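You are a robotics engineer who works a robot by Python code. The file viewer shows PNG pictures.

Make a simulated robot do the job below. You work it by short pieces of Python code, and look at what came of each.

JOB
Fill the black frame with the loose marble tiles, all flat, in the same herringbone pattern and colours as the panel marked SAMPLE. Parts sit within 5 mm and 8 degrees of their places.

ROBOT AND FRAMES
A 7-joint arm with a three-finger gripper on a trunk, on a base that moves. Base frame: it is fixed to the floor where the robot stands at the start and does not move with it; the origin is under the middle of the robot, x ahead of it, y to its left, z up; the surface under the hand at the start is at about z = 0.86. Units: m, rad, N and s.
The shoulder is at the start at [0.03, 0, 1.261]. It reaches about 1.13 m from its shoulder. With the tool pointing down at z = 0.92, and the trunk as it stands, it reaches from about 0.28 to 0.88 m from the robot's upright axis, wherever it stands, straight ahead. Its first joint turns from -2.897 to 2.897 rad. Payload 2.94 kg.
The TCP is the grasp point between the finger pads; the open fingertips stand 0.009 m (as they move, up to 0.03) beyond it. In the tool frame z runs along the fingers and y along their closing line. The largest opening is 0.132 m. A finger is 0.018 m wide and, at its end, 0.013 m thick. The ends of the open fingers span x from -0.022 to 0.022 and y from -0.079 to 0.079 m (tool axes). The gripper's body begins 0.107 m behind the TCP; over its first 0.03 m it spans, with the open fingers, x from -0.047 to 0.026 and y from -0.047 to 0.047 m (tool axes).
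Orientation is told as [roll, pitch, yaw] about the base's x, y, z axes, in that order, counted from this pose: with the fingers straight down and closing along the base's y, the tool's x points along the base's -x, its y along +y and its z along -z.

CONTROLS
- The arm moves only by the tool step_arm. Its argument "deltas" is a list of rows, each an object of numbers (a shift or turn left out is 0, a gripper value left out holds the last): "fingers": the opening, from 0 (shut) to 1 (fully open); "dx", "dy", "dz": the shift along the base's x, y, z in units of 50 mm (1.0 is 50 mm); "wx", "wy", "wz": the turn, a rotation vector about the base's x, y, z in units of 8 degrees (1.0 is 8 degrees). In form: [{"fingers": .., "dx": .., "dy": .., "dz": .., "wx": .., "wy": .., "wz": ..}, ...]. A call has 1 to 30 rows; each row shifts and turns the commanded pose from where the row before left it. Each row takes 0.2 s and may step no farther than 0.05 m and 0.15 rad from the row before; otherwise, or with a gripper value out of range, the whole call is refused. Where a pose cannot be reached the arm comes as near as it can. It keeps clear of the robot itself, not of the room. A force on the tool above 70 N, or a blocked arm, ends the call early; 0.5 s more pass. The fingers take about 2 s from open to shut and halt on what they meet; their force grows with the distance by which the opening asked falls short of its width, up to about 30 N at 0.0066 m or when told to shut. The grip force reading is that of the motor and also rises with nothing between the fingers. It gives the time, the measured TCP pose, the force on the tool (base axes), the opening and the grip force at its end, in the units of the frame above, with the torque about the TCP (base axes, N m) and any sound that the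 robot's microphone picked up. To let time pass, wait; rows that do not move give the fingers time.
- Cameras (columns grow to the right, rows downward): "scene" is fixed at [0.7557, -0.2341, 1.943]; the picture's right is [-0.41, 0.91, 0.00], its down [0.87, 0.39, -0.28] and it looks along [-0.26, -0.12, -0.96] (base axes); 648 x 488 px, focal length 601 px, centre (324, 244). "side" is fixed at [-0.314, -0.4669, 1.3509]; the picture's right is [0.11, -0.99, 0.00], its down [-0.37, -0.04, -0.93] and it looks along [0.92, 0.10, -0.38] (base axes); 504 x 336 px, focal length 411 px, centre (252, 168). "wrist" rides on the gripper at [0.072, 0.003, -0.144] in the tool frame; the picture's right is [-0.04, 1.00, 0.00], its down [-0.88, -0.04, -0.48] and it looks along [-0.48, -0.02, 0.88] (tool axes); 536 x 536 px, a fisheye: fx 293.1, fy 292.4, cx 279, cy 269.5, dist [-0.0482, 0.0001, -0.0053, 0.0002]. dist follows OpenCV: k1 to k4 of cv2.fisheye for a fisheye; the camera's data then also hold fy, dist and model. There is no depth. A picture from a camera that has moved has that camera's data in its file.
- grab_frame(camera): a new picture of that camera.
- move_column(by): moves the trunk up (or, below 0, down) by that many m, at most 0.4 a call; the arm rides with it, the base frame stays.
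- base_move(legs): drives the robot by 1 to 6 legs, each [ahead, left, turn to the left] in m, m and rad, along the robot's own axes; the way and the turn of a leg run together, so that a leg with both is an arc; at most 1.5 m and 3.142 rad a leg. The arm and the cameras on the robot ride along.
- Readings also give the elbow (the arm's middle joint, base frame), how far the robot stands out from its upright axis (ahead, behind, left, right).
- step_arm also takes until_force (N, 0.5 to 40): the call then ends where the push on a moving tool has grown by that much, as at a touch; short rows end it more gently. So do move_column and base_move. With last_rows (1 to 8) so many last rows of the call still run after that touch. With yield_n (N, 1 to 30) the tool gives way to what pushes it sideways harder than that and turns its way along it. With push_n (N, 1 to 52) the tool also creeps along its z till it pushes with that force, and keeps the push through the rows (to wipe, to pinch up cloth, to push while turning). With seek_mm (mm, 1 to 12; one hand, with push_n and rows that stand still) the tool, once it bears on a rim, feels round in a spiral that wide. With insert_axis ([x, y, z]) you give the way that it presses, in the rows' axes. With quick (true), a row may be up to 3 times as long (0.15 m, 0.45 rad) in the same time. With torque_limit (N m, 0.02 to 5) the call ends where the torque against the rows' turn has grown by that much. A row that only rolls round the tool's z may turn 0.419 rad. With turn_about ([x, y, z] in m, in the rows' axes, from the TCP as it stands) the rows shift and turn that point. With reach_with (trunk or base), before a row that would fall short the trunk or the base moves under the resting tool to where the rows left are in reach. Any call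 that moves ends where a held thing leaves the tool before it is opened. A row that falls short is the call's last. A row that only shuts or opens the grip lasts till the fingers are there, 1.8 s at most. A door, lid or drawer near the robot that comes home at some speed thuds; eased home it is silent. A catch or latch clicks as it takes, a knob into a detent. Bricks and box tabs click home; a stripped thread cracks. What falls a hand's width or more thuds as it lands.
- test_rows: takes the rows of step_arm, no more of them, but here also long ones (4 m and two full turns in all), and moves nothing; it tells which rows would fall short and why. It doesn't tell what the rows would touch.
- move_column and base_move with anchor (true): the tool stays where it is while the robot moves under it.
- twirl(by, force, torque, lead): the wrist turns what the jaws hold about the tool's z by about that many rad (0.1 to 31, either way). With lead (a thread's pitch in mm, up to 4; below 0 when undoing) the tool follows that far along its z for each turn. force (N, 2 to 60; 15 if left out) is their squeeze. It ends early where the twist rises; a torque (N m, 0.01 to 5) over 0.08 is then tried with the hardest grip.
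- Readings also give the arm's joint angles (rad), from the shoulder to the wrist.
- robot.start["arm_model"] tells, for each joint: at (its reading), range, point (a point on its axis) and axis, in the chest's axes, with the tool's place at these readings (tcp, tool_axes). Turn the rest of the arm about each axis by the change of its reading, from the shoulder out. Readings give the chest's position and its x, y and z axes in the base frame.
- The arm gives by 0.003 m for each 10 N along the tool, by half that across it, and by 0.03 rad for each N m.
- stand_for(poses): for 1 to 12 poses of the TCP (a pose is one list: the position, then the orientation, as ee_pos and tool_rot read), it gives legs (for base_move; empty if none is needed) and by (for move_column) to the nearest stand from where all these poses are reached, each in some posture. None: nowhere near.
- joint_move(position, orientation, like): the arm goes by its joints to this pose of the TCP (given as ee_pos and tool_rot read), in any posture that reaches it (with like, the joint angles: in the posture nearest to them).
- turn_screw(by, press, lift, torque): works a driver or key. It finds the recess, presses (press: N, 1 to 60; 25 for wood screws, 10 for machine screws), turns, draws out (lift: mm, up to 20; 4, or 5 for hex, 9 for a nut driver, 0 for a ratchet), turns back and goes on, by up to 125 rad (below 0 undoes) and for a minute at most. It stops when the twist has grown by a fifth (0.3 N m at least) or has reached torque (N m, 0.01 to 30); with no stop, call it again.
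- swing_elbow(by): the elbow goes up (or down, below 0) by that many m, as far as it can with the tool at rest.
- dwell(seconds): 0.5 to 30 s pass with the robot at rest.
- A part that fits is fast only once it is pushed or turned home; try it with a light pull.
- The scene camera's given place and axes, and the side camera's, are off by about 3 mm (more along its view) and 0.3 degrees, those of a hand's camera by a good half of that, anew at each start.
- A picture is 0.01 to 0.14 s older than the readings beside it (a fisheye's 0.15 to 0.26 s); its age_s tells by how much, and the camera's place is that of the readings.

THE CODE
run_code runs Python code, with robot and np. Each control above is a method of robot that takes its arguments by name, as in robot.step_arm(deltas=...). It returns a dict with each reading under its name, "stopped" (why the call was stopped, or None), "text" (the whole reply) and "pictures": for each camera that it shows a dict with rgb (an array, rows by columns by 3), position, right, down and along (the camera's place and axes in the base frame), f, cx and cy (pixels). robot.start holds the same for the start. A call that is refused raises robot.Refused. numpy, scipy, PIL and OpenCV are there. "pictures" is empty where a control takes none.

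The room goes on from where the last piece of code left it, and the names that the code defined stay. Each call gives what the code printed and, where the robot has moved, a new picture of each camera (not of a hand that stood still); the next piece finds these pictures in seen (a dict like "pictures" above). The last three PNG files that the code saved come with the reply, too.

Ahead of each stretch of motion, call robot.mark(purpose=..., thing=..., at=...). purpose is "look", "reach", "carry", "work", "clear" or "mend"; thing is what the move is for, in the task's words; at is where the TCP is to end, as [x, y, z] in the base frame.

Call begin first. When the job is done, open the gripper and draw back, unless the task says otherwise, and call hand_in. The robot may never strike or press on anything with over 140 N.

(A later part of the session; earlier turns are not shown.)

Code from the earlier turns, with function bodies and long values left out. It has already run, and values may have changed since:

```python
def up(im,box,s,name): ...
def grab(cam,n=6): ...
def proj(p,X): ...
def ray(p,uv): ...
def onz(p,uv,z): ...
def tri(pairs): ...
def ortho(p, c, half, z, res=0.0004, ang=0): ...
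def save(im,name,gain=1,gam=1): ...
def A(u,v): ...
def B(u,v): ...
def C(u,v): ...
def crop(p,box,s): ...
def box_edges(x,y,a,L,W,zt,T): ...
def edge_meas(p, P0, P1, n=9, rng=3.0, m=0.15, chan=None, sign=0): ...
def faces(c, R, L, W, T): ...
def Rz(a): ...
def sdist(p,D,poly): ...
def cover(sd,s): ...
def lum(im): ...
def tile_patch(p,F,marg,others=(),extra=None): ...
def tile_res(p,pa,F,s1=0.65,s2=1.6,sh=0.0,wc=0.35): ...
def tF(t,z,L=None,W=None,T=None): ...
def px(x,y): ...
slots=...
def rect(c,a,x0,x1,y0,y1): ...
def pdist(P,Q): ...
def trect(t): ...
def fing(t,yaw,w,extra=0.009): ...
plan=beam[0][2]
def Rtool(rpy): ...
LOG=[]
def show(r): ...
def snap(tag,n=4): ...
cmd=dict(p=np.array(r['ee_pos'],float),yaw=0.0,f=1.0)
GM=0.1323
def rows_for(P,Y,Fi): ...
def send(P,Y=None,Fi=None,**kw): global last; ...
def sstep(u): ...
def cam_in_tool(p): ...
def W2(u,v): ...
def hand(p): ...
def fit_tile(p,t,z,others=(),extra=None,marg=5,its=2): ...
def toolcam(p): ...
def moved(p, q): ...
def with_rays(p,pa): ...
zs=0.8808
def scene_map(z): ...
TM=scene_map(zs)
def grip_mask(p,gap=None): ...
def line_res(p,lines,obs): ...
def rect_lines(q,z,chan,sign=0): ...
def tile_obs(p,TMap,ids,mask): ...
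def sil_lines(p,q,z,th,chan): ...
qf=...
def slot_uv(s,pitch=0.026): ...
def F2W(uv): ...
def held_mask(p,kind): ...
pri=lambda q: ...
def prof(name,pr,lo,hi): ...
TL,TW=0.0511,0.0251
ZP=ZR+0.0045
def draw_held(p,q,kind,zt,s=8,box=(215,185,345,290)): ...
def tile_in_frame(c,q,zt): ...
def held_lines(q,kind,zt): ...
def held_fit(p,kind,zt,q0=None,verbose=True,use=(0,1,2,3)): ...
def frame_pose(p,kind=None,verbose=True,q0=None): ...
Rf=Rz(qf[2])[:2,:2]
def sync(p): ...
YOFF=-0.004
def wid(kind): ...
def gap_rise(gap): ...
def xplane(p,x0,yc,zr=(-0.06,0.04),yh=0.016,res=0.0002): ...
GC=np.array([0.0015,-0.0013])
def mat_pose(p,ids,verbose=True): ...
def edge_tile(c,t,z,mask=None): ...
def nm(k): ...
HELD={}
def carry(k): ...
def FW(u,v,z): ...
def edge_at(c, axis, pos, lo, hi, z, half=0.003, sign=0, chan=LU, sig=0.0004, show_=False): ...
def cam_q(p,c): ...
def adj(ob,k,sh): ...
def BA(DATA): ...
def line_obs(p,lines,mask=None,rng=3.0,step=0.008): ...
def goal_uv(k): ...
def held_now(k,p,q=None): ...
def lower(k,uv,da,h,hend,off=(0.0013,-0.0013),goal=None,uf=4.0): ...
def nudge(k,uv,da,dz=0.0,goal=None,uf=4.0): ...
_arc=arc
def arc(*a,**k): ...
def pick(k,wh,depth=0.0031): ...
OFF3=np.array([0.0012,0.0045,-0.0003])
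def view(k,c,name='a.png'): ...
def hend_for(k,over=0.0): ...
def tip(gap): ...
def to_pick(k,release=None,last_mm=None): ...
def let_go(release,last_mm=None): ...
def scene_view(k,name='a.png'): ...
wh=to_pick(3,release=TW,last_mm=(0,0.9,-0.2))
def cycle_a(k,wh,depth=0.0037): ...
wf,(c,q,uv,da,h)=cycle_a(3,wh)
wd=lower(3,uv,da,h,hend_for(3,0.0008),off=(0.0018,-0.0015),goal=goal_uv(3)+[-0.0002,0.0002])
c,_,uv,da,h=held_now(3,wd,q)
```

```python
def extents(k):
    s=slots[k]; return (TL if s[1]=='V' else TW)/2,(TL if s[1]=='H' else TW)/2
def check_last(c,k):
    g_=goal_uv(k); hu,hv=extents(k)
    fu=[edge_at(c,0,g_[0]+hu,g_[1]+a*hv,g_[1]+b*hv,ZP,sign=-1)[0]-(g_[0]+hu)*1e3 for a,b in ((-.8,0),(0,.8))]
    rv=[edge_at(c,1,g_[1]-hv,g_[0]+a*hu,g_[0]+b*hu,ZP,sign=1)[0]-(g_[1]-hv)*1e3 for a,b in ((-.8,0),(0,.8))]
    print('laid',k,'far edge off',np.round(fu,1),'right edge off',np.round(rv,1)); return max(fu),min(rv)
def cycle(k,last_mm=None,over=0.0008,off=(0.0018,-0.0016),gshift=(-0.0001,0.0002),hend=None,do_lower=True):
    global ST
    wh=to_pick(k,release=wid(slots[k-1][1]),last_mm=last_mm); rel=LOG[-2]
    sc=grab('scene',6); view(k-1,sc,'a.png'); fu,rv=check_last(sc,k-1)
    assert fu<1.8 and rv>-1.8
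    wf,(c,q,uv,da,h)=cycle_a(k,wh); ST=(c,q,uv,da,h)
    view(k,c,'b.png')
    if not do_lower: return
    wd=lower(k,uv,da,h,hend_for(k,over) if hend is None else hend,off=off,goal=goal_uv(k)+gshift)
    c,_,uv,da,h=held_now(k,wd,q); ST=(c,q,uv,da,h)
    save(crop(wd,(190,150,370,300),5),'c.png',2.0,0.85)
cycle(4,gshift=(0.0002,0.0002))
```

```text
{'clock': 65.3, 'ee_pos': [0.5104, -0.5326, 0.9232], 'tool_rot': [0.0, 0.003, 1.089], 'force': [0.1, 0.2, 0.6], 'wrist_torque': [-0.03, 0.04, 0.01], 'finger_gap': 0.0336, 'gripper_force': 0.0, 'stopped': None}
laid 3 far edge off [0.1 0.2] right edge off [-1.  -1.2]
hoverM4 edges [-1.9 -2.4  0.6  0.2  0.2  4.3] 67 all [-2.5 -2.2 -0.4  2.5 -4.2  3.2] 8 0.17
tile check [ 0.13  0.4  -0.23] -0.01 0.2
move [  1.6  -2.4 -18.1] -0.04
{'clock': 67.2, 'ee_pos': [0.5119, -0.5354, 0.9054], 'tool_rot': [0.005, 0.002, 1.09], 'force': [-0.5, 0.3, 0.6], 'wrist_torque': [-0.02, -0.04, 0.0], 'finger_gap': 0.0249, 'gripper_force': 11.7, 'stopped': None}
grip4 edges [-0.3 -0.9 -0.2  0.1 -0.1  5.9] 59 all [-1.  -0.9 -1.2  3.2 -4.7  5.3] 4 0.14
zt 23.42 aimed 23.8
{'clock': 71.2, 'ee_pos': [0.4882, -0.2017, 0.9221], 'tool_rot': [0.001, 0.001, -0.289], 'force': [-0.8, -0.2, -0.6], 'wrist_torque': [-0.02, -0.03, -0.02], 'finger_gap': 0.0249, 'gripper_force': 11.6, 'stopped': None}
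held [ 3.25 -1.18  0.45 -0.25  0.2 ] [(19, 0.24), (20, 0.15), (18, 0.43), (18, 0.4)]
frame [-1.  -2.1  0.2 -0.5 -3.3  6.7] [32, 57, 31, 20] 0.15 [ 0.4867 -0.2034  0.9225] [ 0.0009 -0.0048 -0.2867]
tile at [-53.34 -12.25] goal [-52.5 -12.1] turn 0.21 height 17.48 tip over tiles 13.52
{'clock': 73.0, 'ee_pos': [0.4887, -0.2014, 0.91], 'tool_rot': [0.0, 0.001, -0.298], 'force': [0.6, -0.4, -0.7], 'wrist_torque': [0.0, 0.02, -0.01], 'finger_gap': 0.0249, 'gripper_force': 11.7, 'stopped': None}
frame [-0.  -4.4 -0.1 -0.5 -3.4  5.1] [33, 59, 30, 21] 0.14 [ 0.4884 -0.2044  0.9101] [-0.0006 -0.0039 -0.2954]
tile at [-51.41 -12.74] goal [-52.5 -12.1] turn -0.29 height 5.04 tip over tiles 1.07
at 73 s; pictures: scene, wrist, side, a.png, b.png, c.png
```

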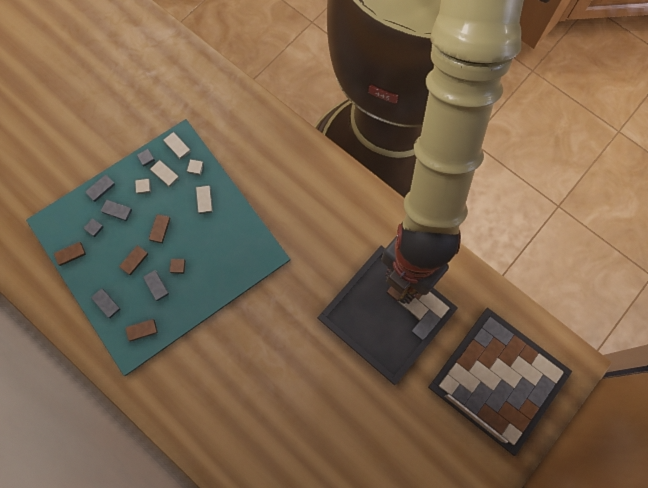

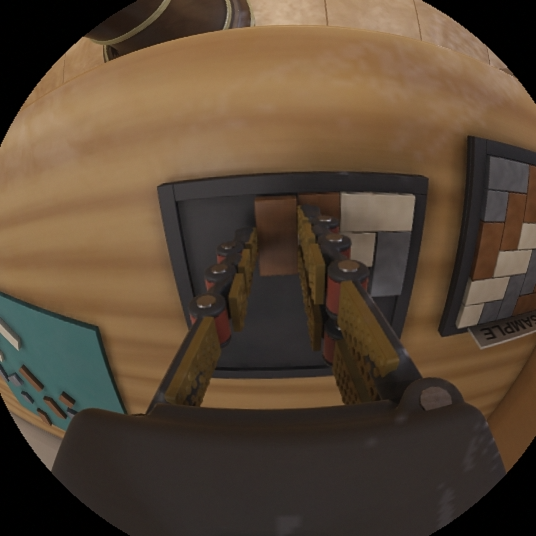

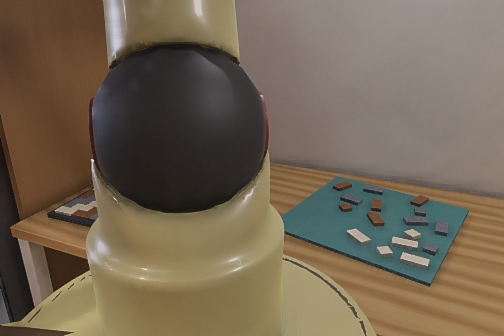

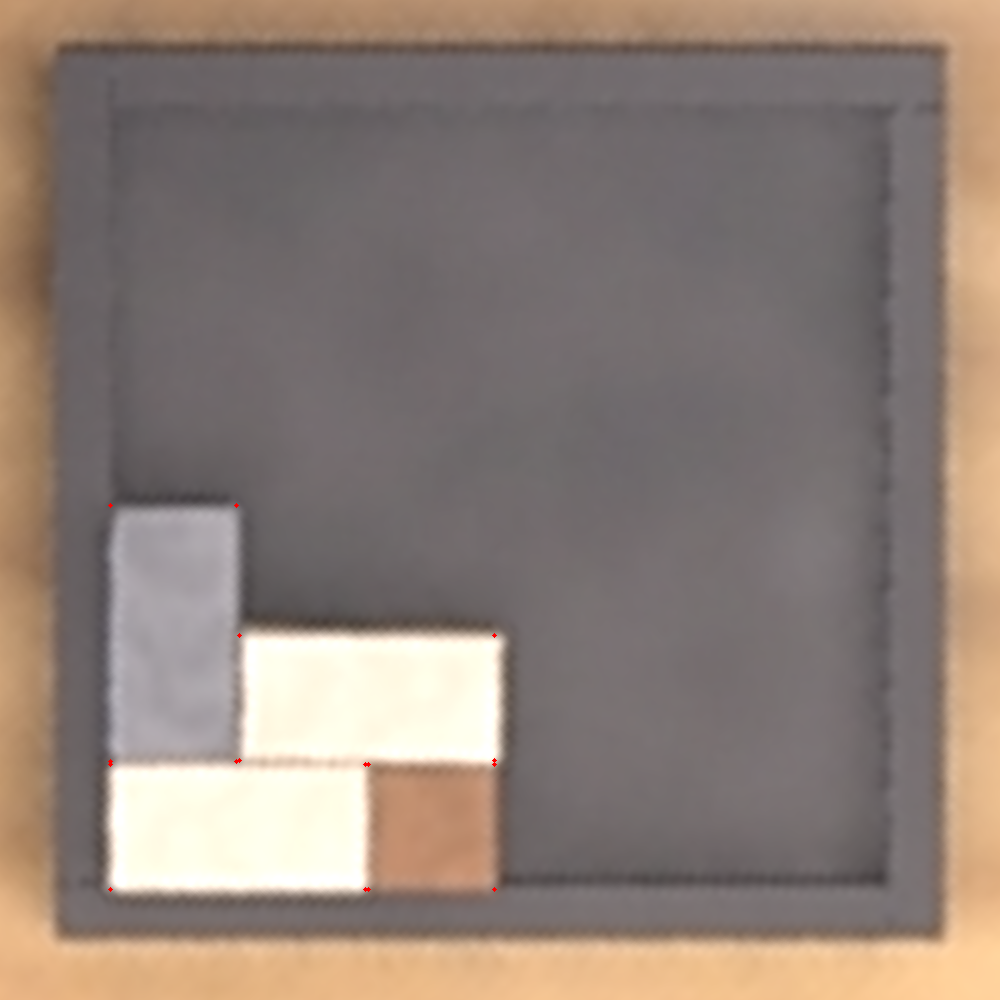

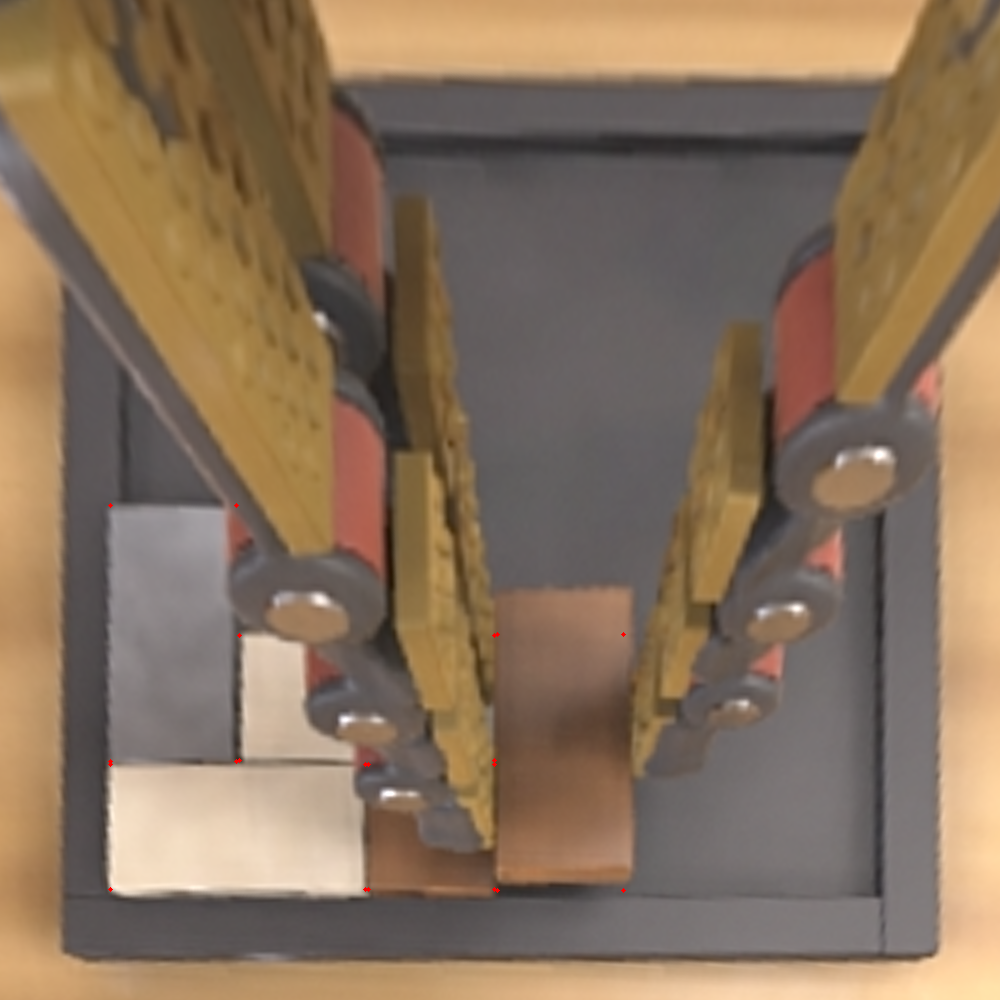

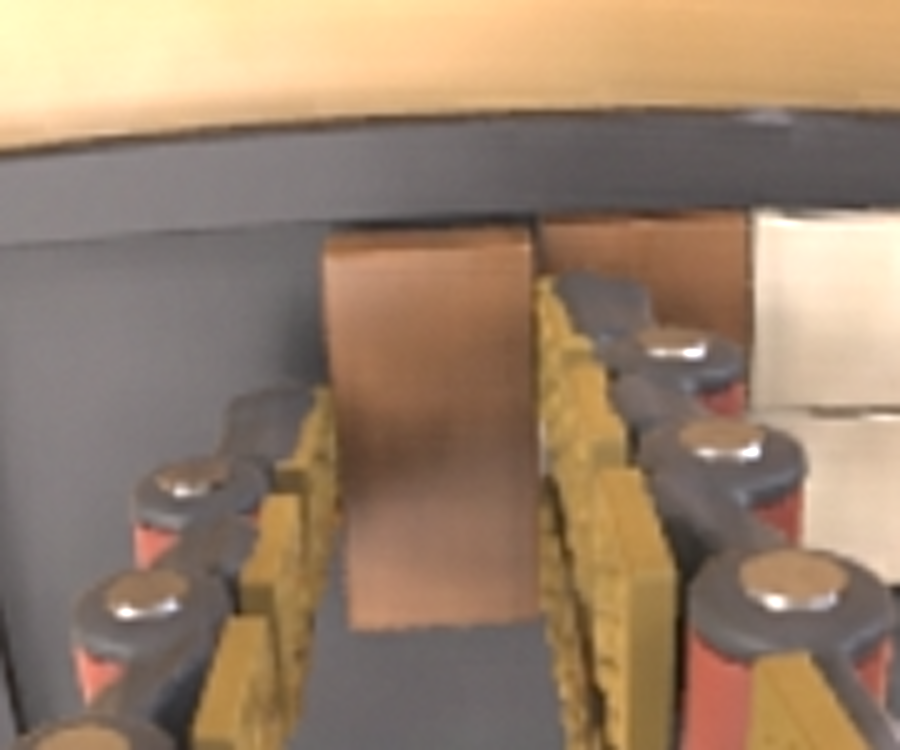

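```python
def auto_last(k,gshift=(0,0),gain=0.75,th=0.55):
    c,q,uv,da,h=ST; e=(goal_uv(k)+gshift-uv)*1e3
    over=(h-hend_for(k))*1e3
    if e[0]>-th and e[1]<th and over<1.4: return None
    out=(gain*min(e[0],0),gain*max(e[1],0),-max(0,over-0.7)); print('last',np.round(out,2)); return out
cycle(5,last_mm=auto_last(4),gshift=(0.0002,0.0002),off=(0.0018,-0.0005))
```

```text
last [-0.82  0.48 -0.36]
{'clock': 78.7, 'ee_pos': [0.7332, -0.6719, 0.9231], 'tool_rot': [-0.002, 0.0, -0.392], 'force': [0.6, -0.1, 1.0], 'wrist_torque': [0.01, -0.01, -0.01], 'finger_gap': 0.0602, 'gripper_force': 0.0, 'stopped': None}
laid 4 far edge off [ 0.1 -0.1] right edge off [0.  0.1]
hoverM5 edges [-0.9 -3.4 -1.4 -0.  -0.3  4.9] 64 all [-0.6 -3.5 -1.8 -0.4 -0.9  4.3] 7 0.19
tile check [ 0.78 -0.17 -0.38] 0.01 0.21
move [ -0.1  -1.4 -17.2] 0.03
{'clock': 81.0, 'ee_pos': [0.7324, -0.673, 0.9059], 'tool_rot': [-0.003, 0.005, -0.392], 'force': [0.5, -0.3, 1.1], 'wrist_torque': [0.01, -0.01, 0.0], 'finger_gap': 0.0512, 'gripper_force': 11.4, 'stopped': None}
grip5 edges [-1.1 -1.5 -0.   0.1 -0.6  4.8] 60 all [-1.1 -1.8 -0.1  1.  -1.1  4.6] 4 0.14
zt 24.31 aimed 24.1
{'clock': 85.1, 'ee_pos': [0.4635, -0.2347, 0.924], 'tool_rot': [-0.002, 0.005, -0.296], 'force': [-0.3, 0.3, -0.2], 'wrist_torque': [-0.01, -0.03, -0.01], 'finger_gap': 0.0512, 'gripper_force': 11.4, 'stopped': None}
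held [ 0.29 -1.28 -0.18 -0.18 -0.12] [(20, 0.25), (20, 0.25), (20, 0.84), (19, 0.38)]
frame [ 0.2 -1.1  0.6 -4.  -1.4  7.1] [34, 59, 37, 28] 0.17 [ 0.4634 -0.2351  0.9251] [-0.0042  0.0015 -0.2911]
tile at [-63.7  -49.48] goal [-65.4 -51.2] turn 0.15 height 19.33 tip over tiles 15.78
{'clock': 86.7, 'ee_pos': [0.4652, -0.236, 0.9099], 'tool_rot': [-0.002, 0.005, -0.294], 'force': [-0.1, 0.8, -0.2], 'wrist_torque': [-0.06, 0.02, 0.02], 'finger_gap': 0.0512, 'gripper_force': 11.7, 'stopped': "stopped in row 6: the force on the tool changed by as much as was asked; the commanded pose now lies on the row's line, as far along as the tool got"}
frame [ 0.  -3.6 -0.5 -2.2 -1.6  4.7] [37, 59, 40, 27] 0.17 [ 0.4639 -0.2395  0.9111] [-0.0024  0.002  -0.2906]
tile at [-61.9  -53.48] goal [-65.4 -51.2] turn 0.18 height 5.39 tip over tiles 1.84
at 87 s; pictures: scene, wrist, side, a.png, b.png, c.png
```

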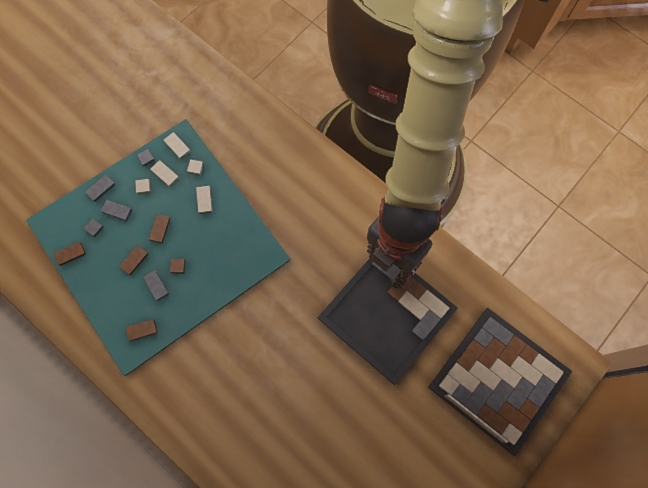

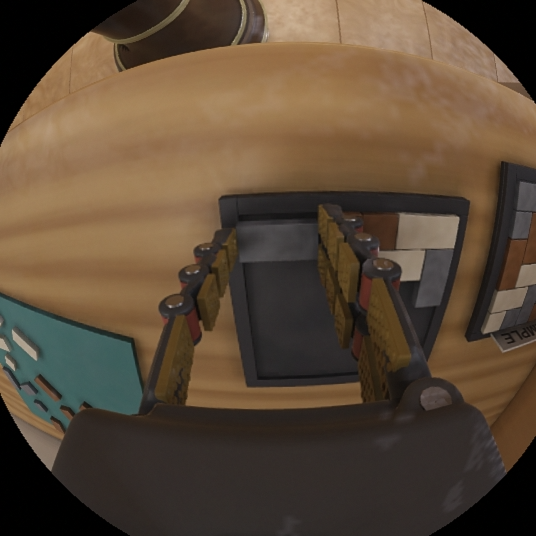

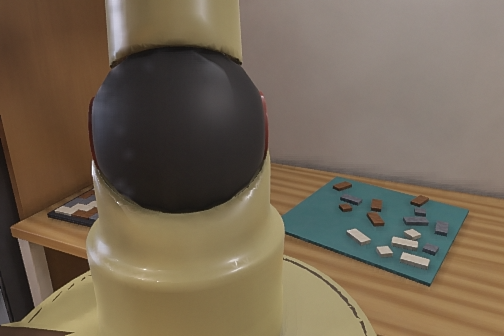

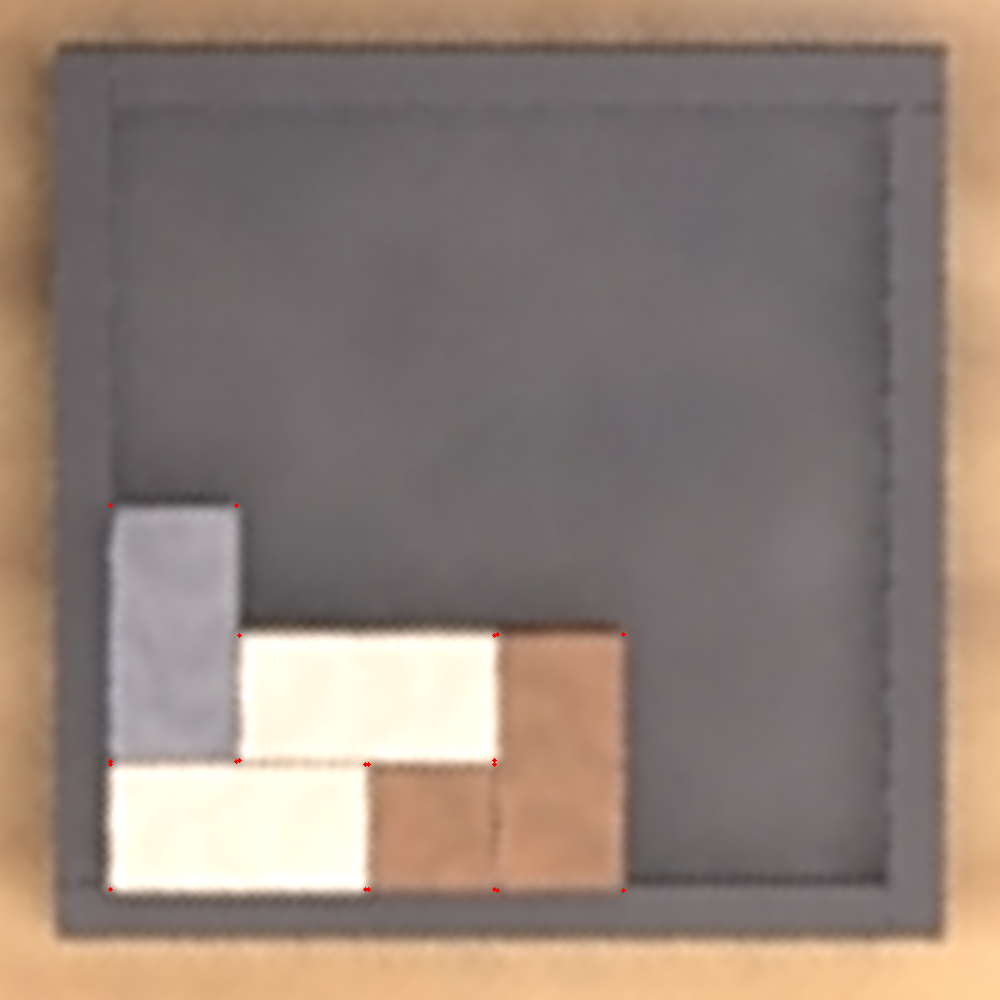

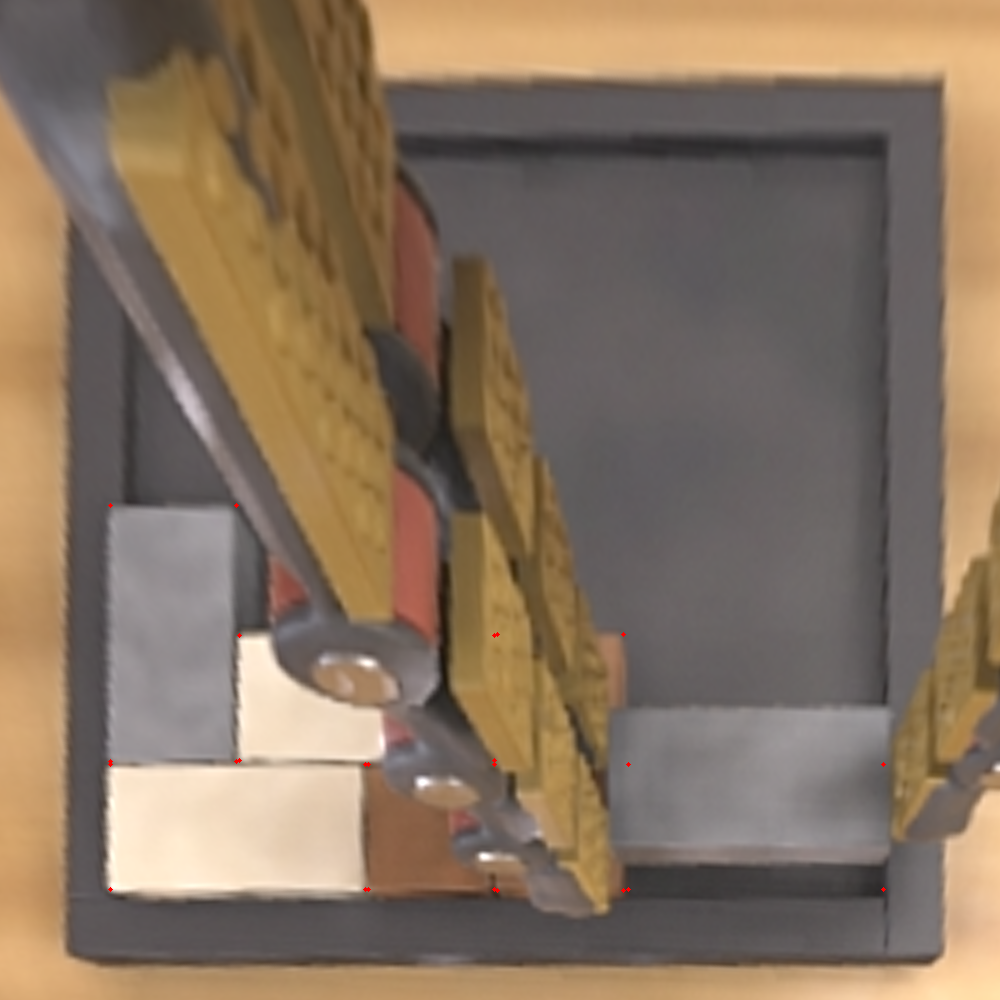

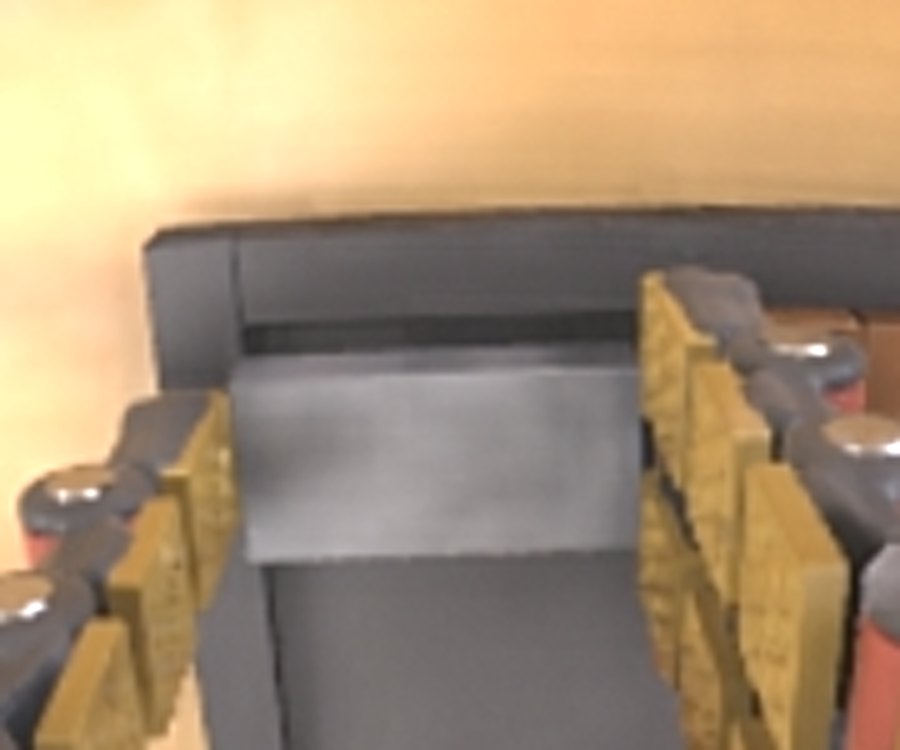

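```python
import re
for p in LOG:
    m_=re.match(r'(hoverF|down|nudge)(\d+)',p['tag'])
    if not m_: continue
    k_=int(m_.group(2)); c_=frame_pose(p,slots[k_][1],False); hp=hand(c_)[0]; rd=(p['ee']+hand(p)[0])/2
    f_=lambda d: np.round(np.r_[Rf.T@d[:2],d[2]]*1e3,1)
    print(p['tag'].ljust(9),'pnp-cmd',f_(hp-p['cmd']),'pnp-read',f_(hp-rd),'read-cmd',f_(rd-p['cmd']),'yaw',round((hand(c_)[2][2]-p['cyaw'])*1e3,1))
c,q,uv,da,h=ST; print(held_fit(LOG[-1],'H',HELD[5]['zt'],use=(0,4,2,3))[0])
```

```text
hoverF0   pnp-cmd [-0.8 -4.  -0.1] pnp-read [ 0.6 -4.4  0.2] read-cmd [-1.4  0.3 -0.3] yaw 1.4
hoverF0   pnp-cmd [-0.8 -4.1 -0.1] pnp-read [ 0.6 -4.4  0.2] read-cmd [-1.4  0.3 -0.3] yaw 1.4
down0     pnp-cmd [-0.7 -4.2  4.2] pnp-read [-0.1 -4.2  0.7] read-cmd [-0.5  0.   3.5] yaw 3.1
down0b    pnp-cmd [-0.8 -4.1  4. ] pnp-read [-0.1 -5.   1.1] read-cmd [-0.7  0.9  2.9] yaw 5.2
hoverF1   pnp-cmd [-0.8 -3.8  1.3] pnp-read [-0.2 -2.2  0.8] read-cmd [-0.6 -1.6  0.5] yaw 7.5
hoverF1b  pnp-cmd [-0.4 -5.3  1.4] pnp-read [ 0.2 -3.8  0.9] read-cmd [-0.6 -1.5  0.4] yaw 7.6
down1     pnp-cmd [ 0.6 -5.3  1.7] pnp-read [ 1.2 -4.4  1. ] read-cmd [-0.6 -0.9  0.7] yaw 8.1
nudge1    pnp-cmd [ 0.1 -5.4  1.8] pnp-read [ 0.6 -4.2  0.4] read-cmd [-0.5 -1.2  1.4] yaw 1.2
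hoverF2   pnp-cmd [-0.9 -4.8  2. ] pnp-read [-0.6 -2.1  0.9] read-cmd [-0.3 -2.8  1.1] yaw 5.1
down2     pnp-cmd [ 0.5 -6.6  4.4] pnp-read [-0.1 -3.7  0.4] read-cmd [ 0.5 -2.9  3.9] yaw 5.4
nudge2    pnp-cmd [-0.2 -4.8 -0.4] pnp-read [ 0.9 -3.4 -0.1] read-cmd [-1.1 -1.5 -0.3] yaw 4.6
hoverF3   pnp-cmd [ 0.6 -3.4 -0.7] pnp-read [ 1.  -3.9 -0. ] read-cmd [-0.3  0.6 -0.7] yaw 2.0
down3     pnp-cmd [ 0.3 -3.9 -1. ] pnp-read [ 0.9 -4.6  0.8] read-cmd [-0.7  0.8 -1.8] yaw -0.8
hoverF4   pnp-cmd [-0.6 -3.7 -1.2] pnp-read [-0.7 -2.2  0.3] read-cmd [ 0.1 -1.4 -1.5] yaw 9.0
down4     pnp-cmd [ 0.4 -4.5 -0.9] pnp-read [ 0.9 -3.6 -0. ] read-cmd [-0.6 -0.9 -0.9] yaw 3.9
hoverF5   pnp-cmd [-0.8 -1.6  0.6] pnp-read [ 0.2 -0.7  0.8] read-cmd [-1.1 -0.9 -0.2] yaw 4.6
down5     pnp-cmd [ 2.5 -4.2  1.7] pnp-read [ 0.4 -3.6  0.4] read-cmd [ 2.1 -0.6  1.3] yaw 7.7
held [ 0.24 -1.41 -0.16 -0.23  0.12] [(20, 0.25), (20, 0.21), (19, 0.76), (19, 0.25)]
[ 0.00023592 -0.00140654 -0.00275069 -0.00022919  0.00012099]
at 87 s; pictures: none, as the robot has not moved
```

```python
c,q,uv,da,h=ST
g_=goal_uv(5)+[0.0003,0.0001]; d=Rf@(g_-uv); c0=cmd['p'].copy(); dz=hend_for(5,0.0007)-h
P=[c0+np.r_[d*0.6,0.0002],c0+np.r_[d,0.0]]+[c0+np.r_[d,dz]]*3
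r=send(P,[cmd['yaw']-da]*5,until_force=4.0); show(r)
wd=snap('nudge5',6); c,_,uv,da,h=held_now(5,wd,q); ST=(c,q,uv,da,h)
save(crop(wd,(190,150,370,300),5),'c.png',2.0,0.85)
```

```text
{'clock': 87.9, 'ee_pos': [0.4609, -0.2321, 0.909], 'tool_rot': [0.004, 0.0, -0.303], 'force': [-0.2, -0.1, -1.0], 'wrist_torque': [-0.03, -0.01, 0.03], 'finger_gap': 0.0512, 'gripper_force': 11.0, 'stopped': None}
frame [-0.7 -4.4  0.6 -2.6 -3.2  4.7] [35, 59, 37, 27] 0.16 [ 0.461  -0.2358  0.9102] [ 0.0015 -0.0049 -0.2989]
tile at [-65.62 -50.66] goal [-65.4 -51.2] turn -0.3 height 4.48 tip over tiles 0.94
at 88 s; pictures: scene, wrist, side, c.png
```

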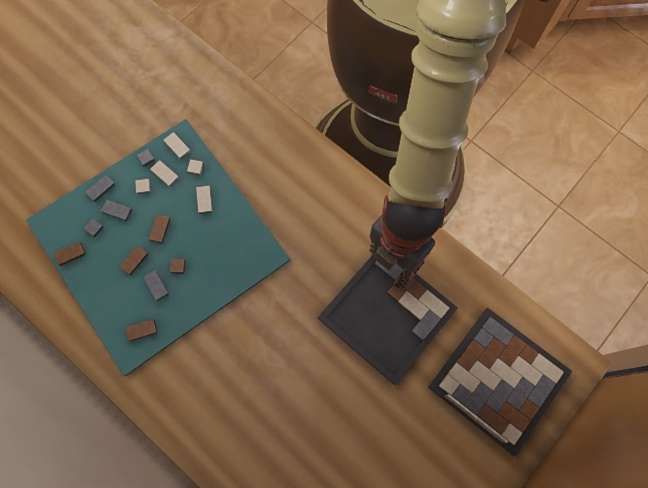

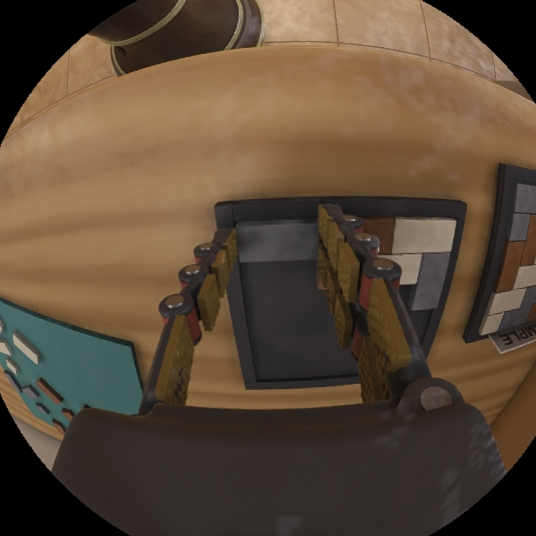

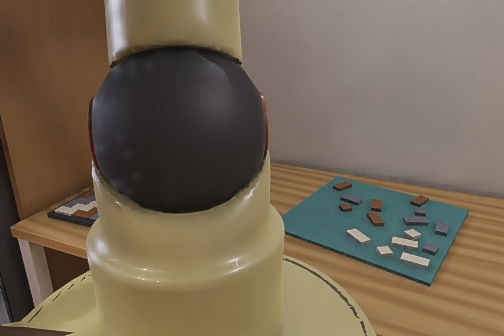

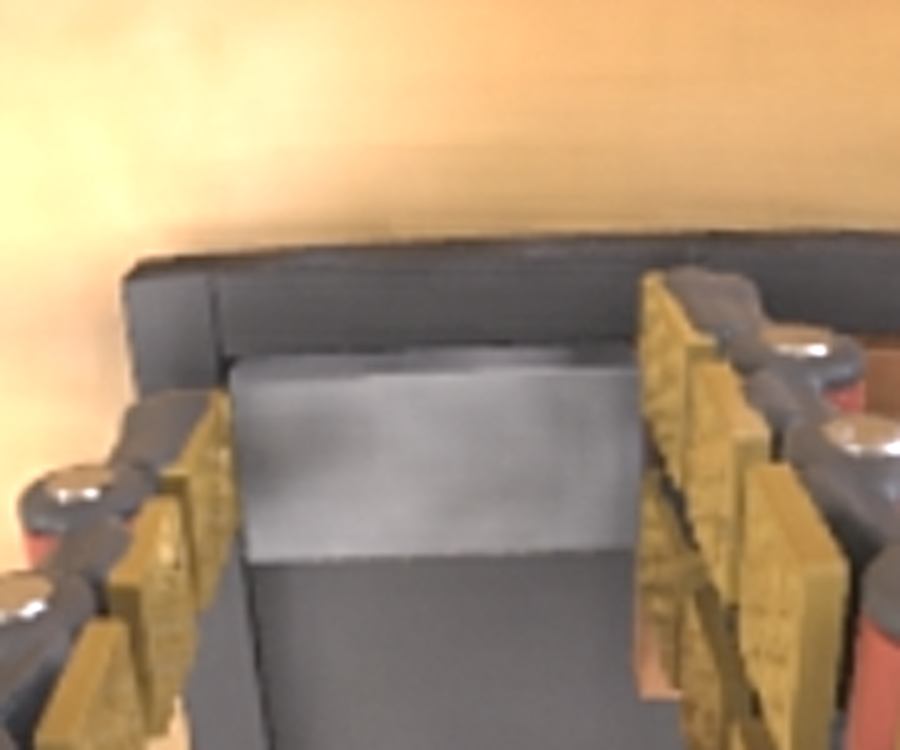

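```python
def carry(k,off=(0.0015,-0.0015)):
    kind=slots[k][1]; zt=HELD[k]['zt']
    xy=F2W(goal_uv(k)+off)
    tg=np.r_[xy,ZP+zt+0.0135]-Rtool([0,0,qf[2]])@np.r_[HELD[k].get('gx',GC[0]),GC[1],0]+np.array([0.0008,0.0042,0.0])+cmd_bias()
    robot.mark(purpose='carry',thing=nm(k),at=[float(tg[0]),float(tg[1]),float(tg[2]-0.009)])
    P,Y,Fi=_arc(tg+[0,0,0.010],qf[2]-0.004,h0=0.05,h1=0.045,lift=0.013)
    P+=[tg+[0,0,z] for z in (0.004,0.001,0,0,0)]; Y+=[Y[-1]]*5; Fi+=[Fi[-1]]*5
    r=send(P,Y,Fi); show(r)
    assert abs(r['finger_gap']-wid(kind))<0.002
    return snap(f'hoverF{k}',6)
SYNC=[len(LOG)-1]
def sync(p):
    cmd['p']=(p['ee']+hand(p)[0])/2+[0.0005,0,0]; SYNC.append(len(LOG))
def cmd_bias():
    # how far my record of the commanded pose lies from the readings, since the last stop
    L=LOG[SYNC[-1]:][-8:]
    if not L: return np.zeros(3)
    return -np.sum([(p['ee']+hand(p)[0])/2-p['cmd'] for p in L],0)/(len(L)+0.5)
def play(p,c):
    d=hand(c)[0]-(p['ee']+hand(p)[0])/2; e=np.array([0.0006,-0.0040])-Rf.T@d[:2]
    print('play',np.round(e*1e3,1)); return e
def cycle(k,last_mm=None,over=0.0008,off=(0.0017,-0.0016),gshift=(-0.0001,0.0002),hend=None,do_lower=True):
    global ST
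    wh=to_pick(k,release=wid(slots[k-1][1]),last_mm=last_mm); rel=LOG[-2]
    sc=grab('scene',6); view(k-1,sc,'a.png'); fu,rv=check_last(sc,k-1)
    assert fu<1.8 and (rv>-1.8 or slots[k-1][3]>4.2)
    wg=pick(k,wh,0.0037)
    qg,_=held_fit(wg,slots[k][1],HELD[k]['zt']); HELD[k]['gx']=float(np.clip(qg[0],-0.001,0.004))
    wf=carry(k,off); c,q,uv,da,h=held_now(k,wf); ST=(c,q,uv,da,h); e=play(wf,c)
    view(k,c,'b.png')
    if not do_lower: return
    place(k,uv+0.45*e,over,off,gshift,hend)
def place(k,uv,over=0.0008,off=(0.0017,-0.0016),gshift=(-0.0001,0.0002),hend=None):
    global ST
    c,q,_,da,h=ST; hend=hend_for(k,over) if hend is None else hend
    c0=cmd['p'].copy(); d=Rf@(goal_uv(k)+gshift-uv); o=Rf@np.array(off)
    hs=[max(0.0105,h-0.002),max(0.007,hend+0.002),hend+0.001,hend+0.0002,hend,hend,hend]; fo=[1,1,0.7,0.2,0,0,0]
    P=[c0+np.r_[d+o*a,hh-h] for hh,a in zip(hs,fo)]
    r=send(P,[cmd['yaw']-0.7*da]*len(P),until_force=4.0); show(r)
    wd=snap(f'down{k}',6)
    if r['stopped']: sync(wd)
    c,_,uv,da,h=held_now(k,wd,q); ST=(c,q,uv,da,h)
    save(crop(wd,(190,150,370,300),5),'c.png',2.0,0.85)
cycle(6,last_mm=(0.6,-0.2,-0.3),gshift=(-0.0001,-0.0002))
```

```text
{'clock': 92.6, 'ee_pos': [0.6178, -0.5852, 0.9242], 'tool_rot': [0.002, 0.005, 0.385], 'force': [-0.1, -0.1, 0.1], 'wrist_torque': [-0.04, -0.01, 0.03], 'finger_gap': 0.0334, 'gripper_force': 0.0, 'stopped': None}
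laid 5 far edge off [0.5 0.7] right edge off [-0.1 -0.2]
hoverM6 edges [-1.1 -3.1 -1.  -0.1 -1.3  5.4] 74 all [-1.3 -3.4 -1.1  1.3 -2.9  4.1] 7 0.24
tile check [ 0.42  0.37 -0.48] -0.03 0.15
move [  1.4  -2.6 -18.7] 0.13
{'clock': 94.5, 'ee_pos': [0.618, -0.5884, 0.9059], 'tool_rot': [0.006, 0.007, 0.394], 'force': [0.3, -0.2, -0.1], 'wrist_torque': [0.01, -0.02, -0.03], 'finger_gap': 0.0251, 'gripper_force': 11.7, 'stopped': None}
grip6 edges [-1.8 -0.2  0.4 -0.4 -2.3  5.2] 65 all [-2.3 -0.1  0.3  0.1 -4.9  3.1] 5 0.24
zt 24.53 aimed 23.8
held [ 2.16 -1.37  1.01 -0.14  0.52] [(20, 0.28), (20, 0.2), (16, 0.48), (18, 0.63)]
{'clock': 98.9, 'ee_pos': [0.574, -0.1445, 0.9189], 'tool_rot': [0.002, 0.005, -0.297], 'force': [-0.2, 0.3, 0.3], 'wrist_torque': [0.0, 0.03, -0.02], 'finger_gap': 0.0251, 'gripper_force': 11.2, 'stopped': None}
held [ 2.17 -0.98  0.84 -0.2   0.47] [(20, 0.35), (20, 0.14), (17, 0.36), (14, 0.88)]
frame [-1.8 -2.9  0.   0.3 -3.9  5.4] [27, 59, 59, 31] 0.18 [ 0.5717 -0.1475  0.9198] [ 0.0018  0.0014 -0.2928]
tile at [12.9  65.98] goal [12.  65.3] turn -0.26 height 13.92 tip over tiles 10.76
play [ 1.7 -0.6]
{'clock': 100.4, 'ee_pos': [0.5701, -0.1465, 0.9091], 'tool_rot': [0.0, 0.005, -0.297], 'force': [0.2, -0.6, 0.0], 'wrist_torque': [0.01, -0.03, 0.0], 'finger_gap': 0.0251, 'gripper_force': 11.8, 'stopped': None}
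frame [ 0.4 -3.9  0.5 -0.2 -3.3  5.2] [25, 59, 59, 28] 0.16 [ 0.5699 -0.1499  0.9094] [ 0.0024  0.0023 -0.293 ]
tile at [11.81 63.21] goal [12.  65.3] turn -0.27 height 3.58 tip over tiles 0.43
at 100 s; pictures: scene, wrist, side, a.png, b.png, c.png
```

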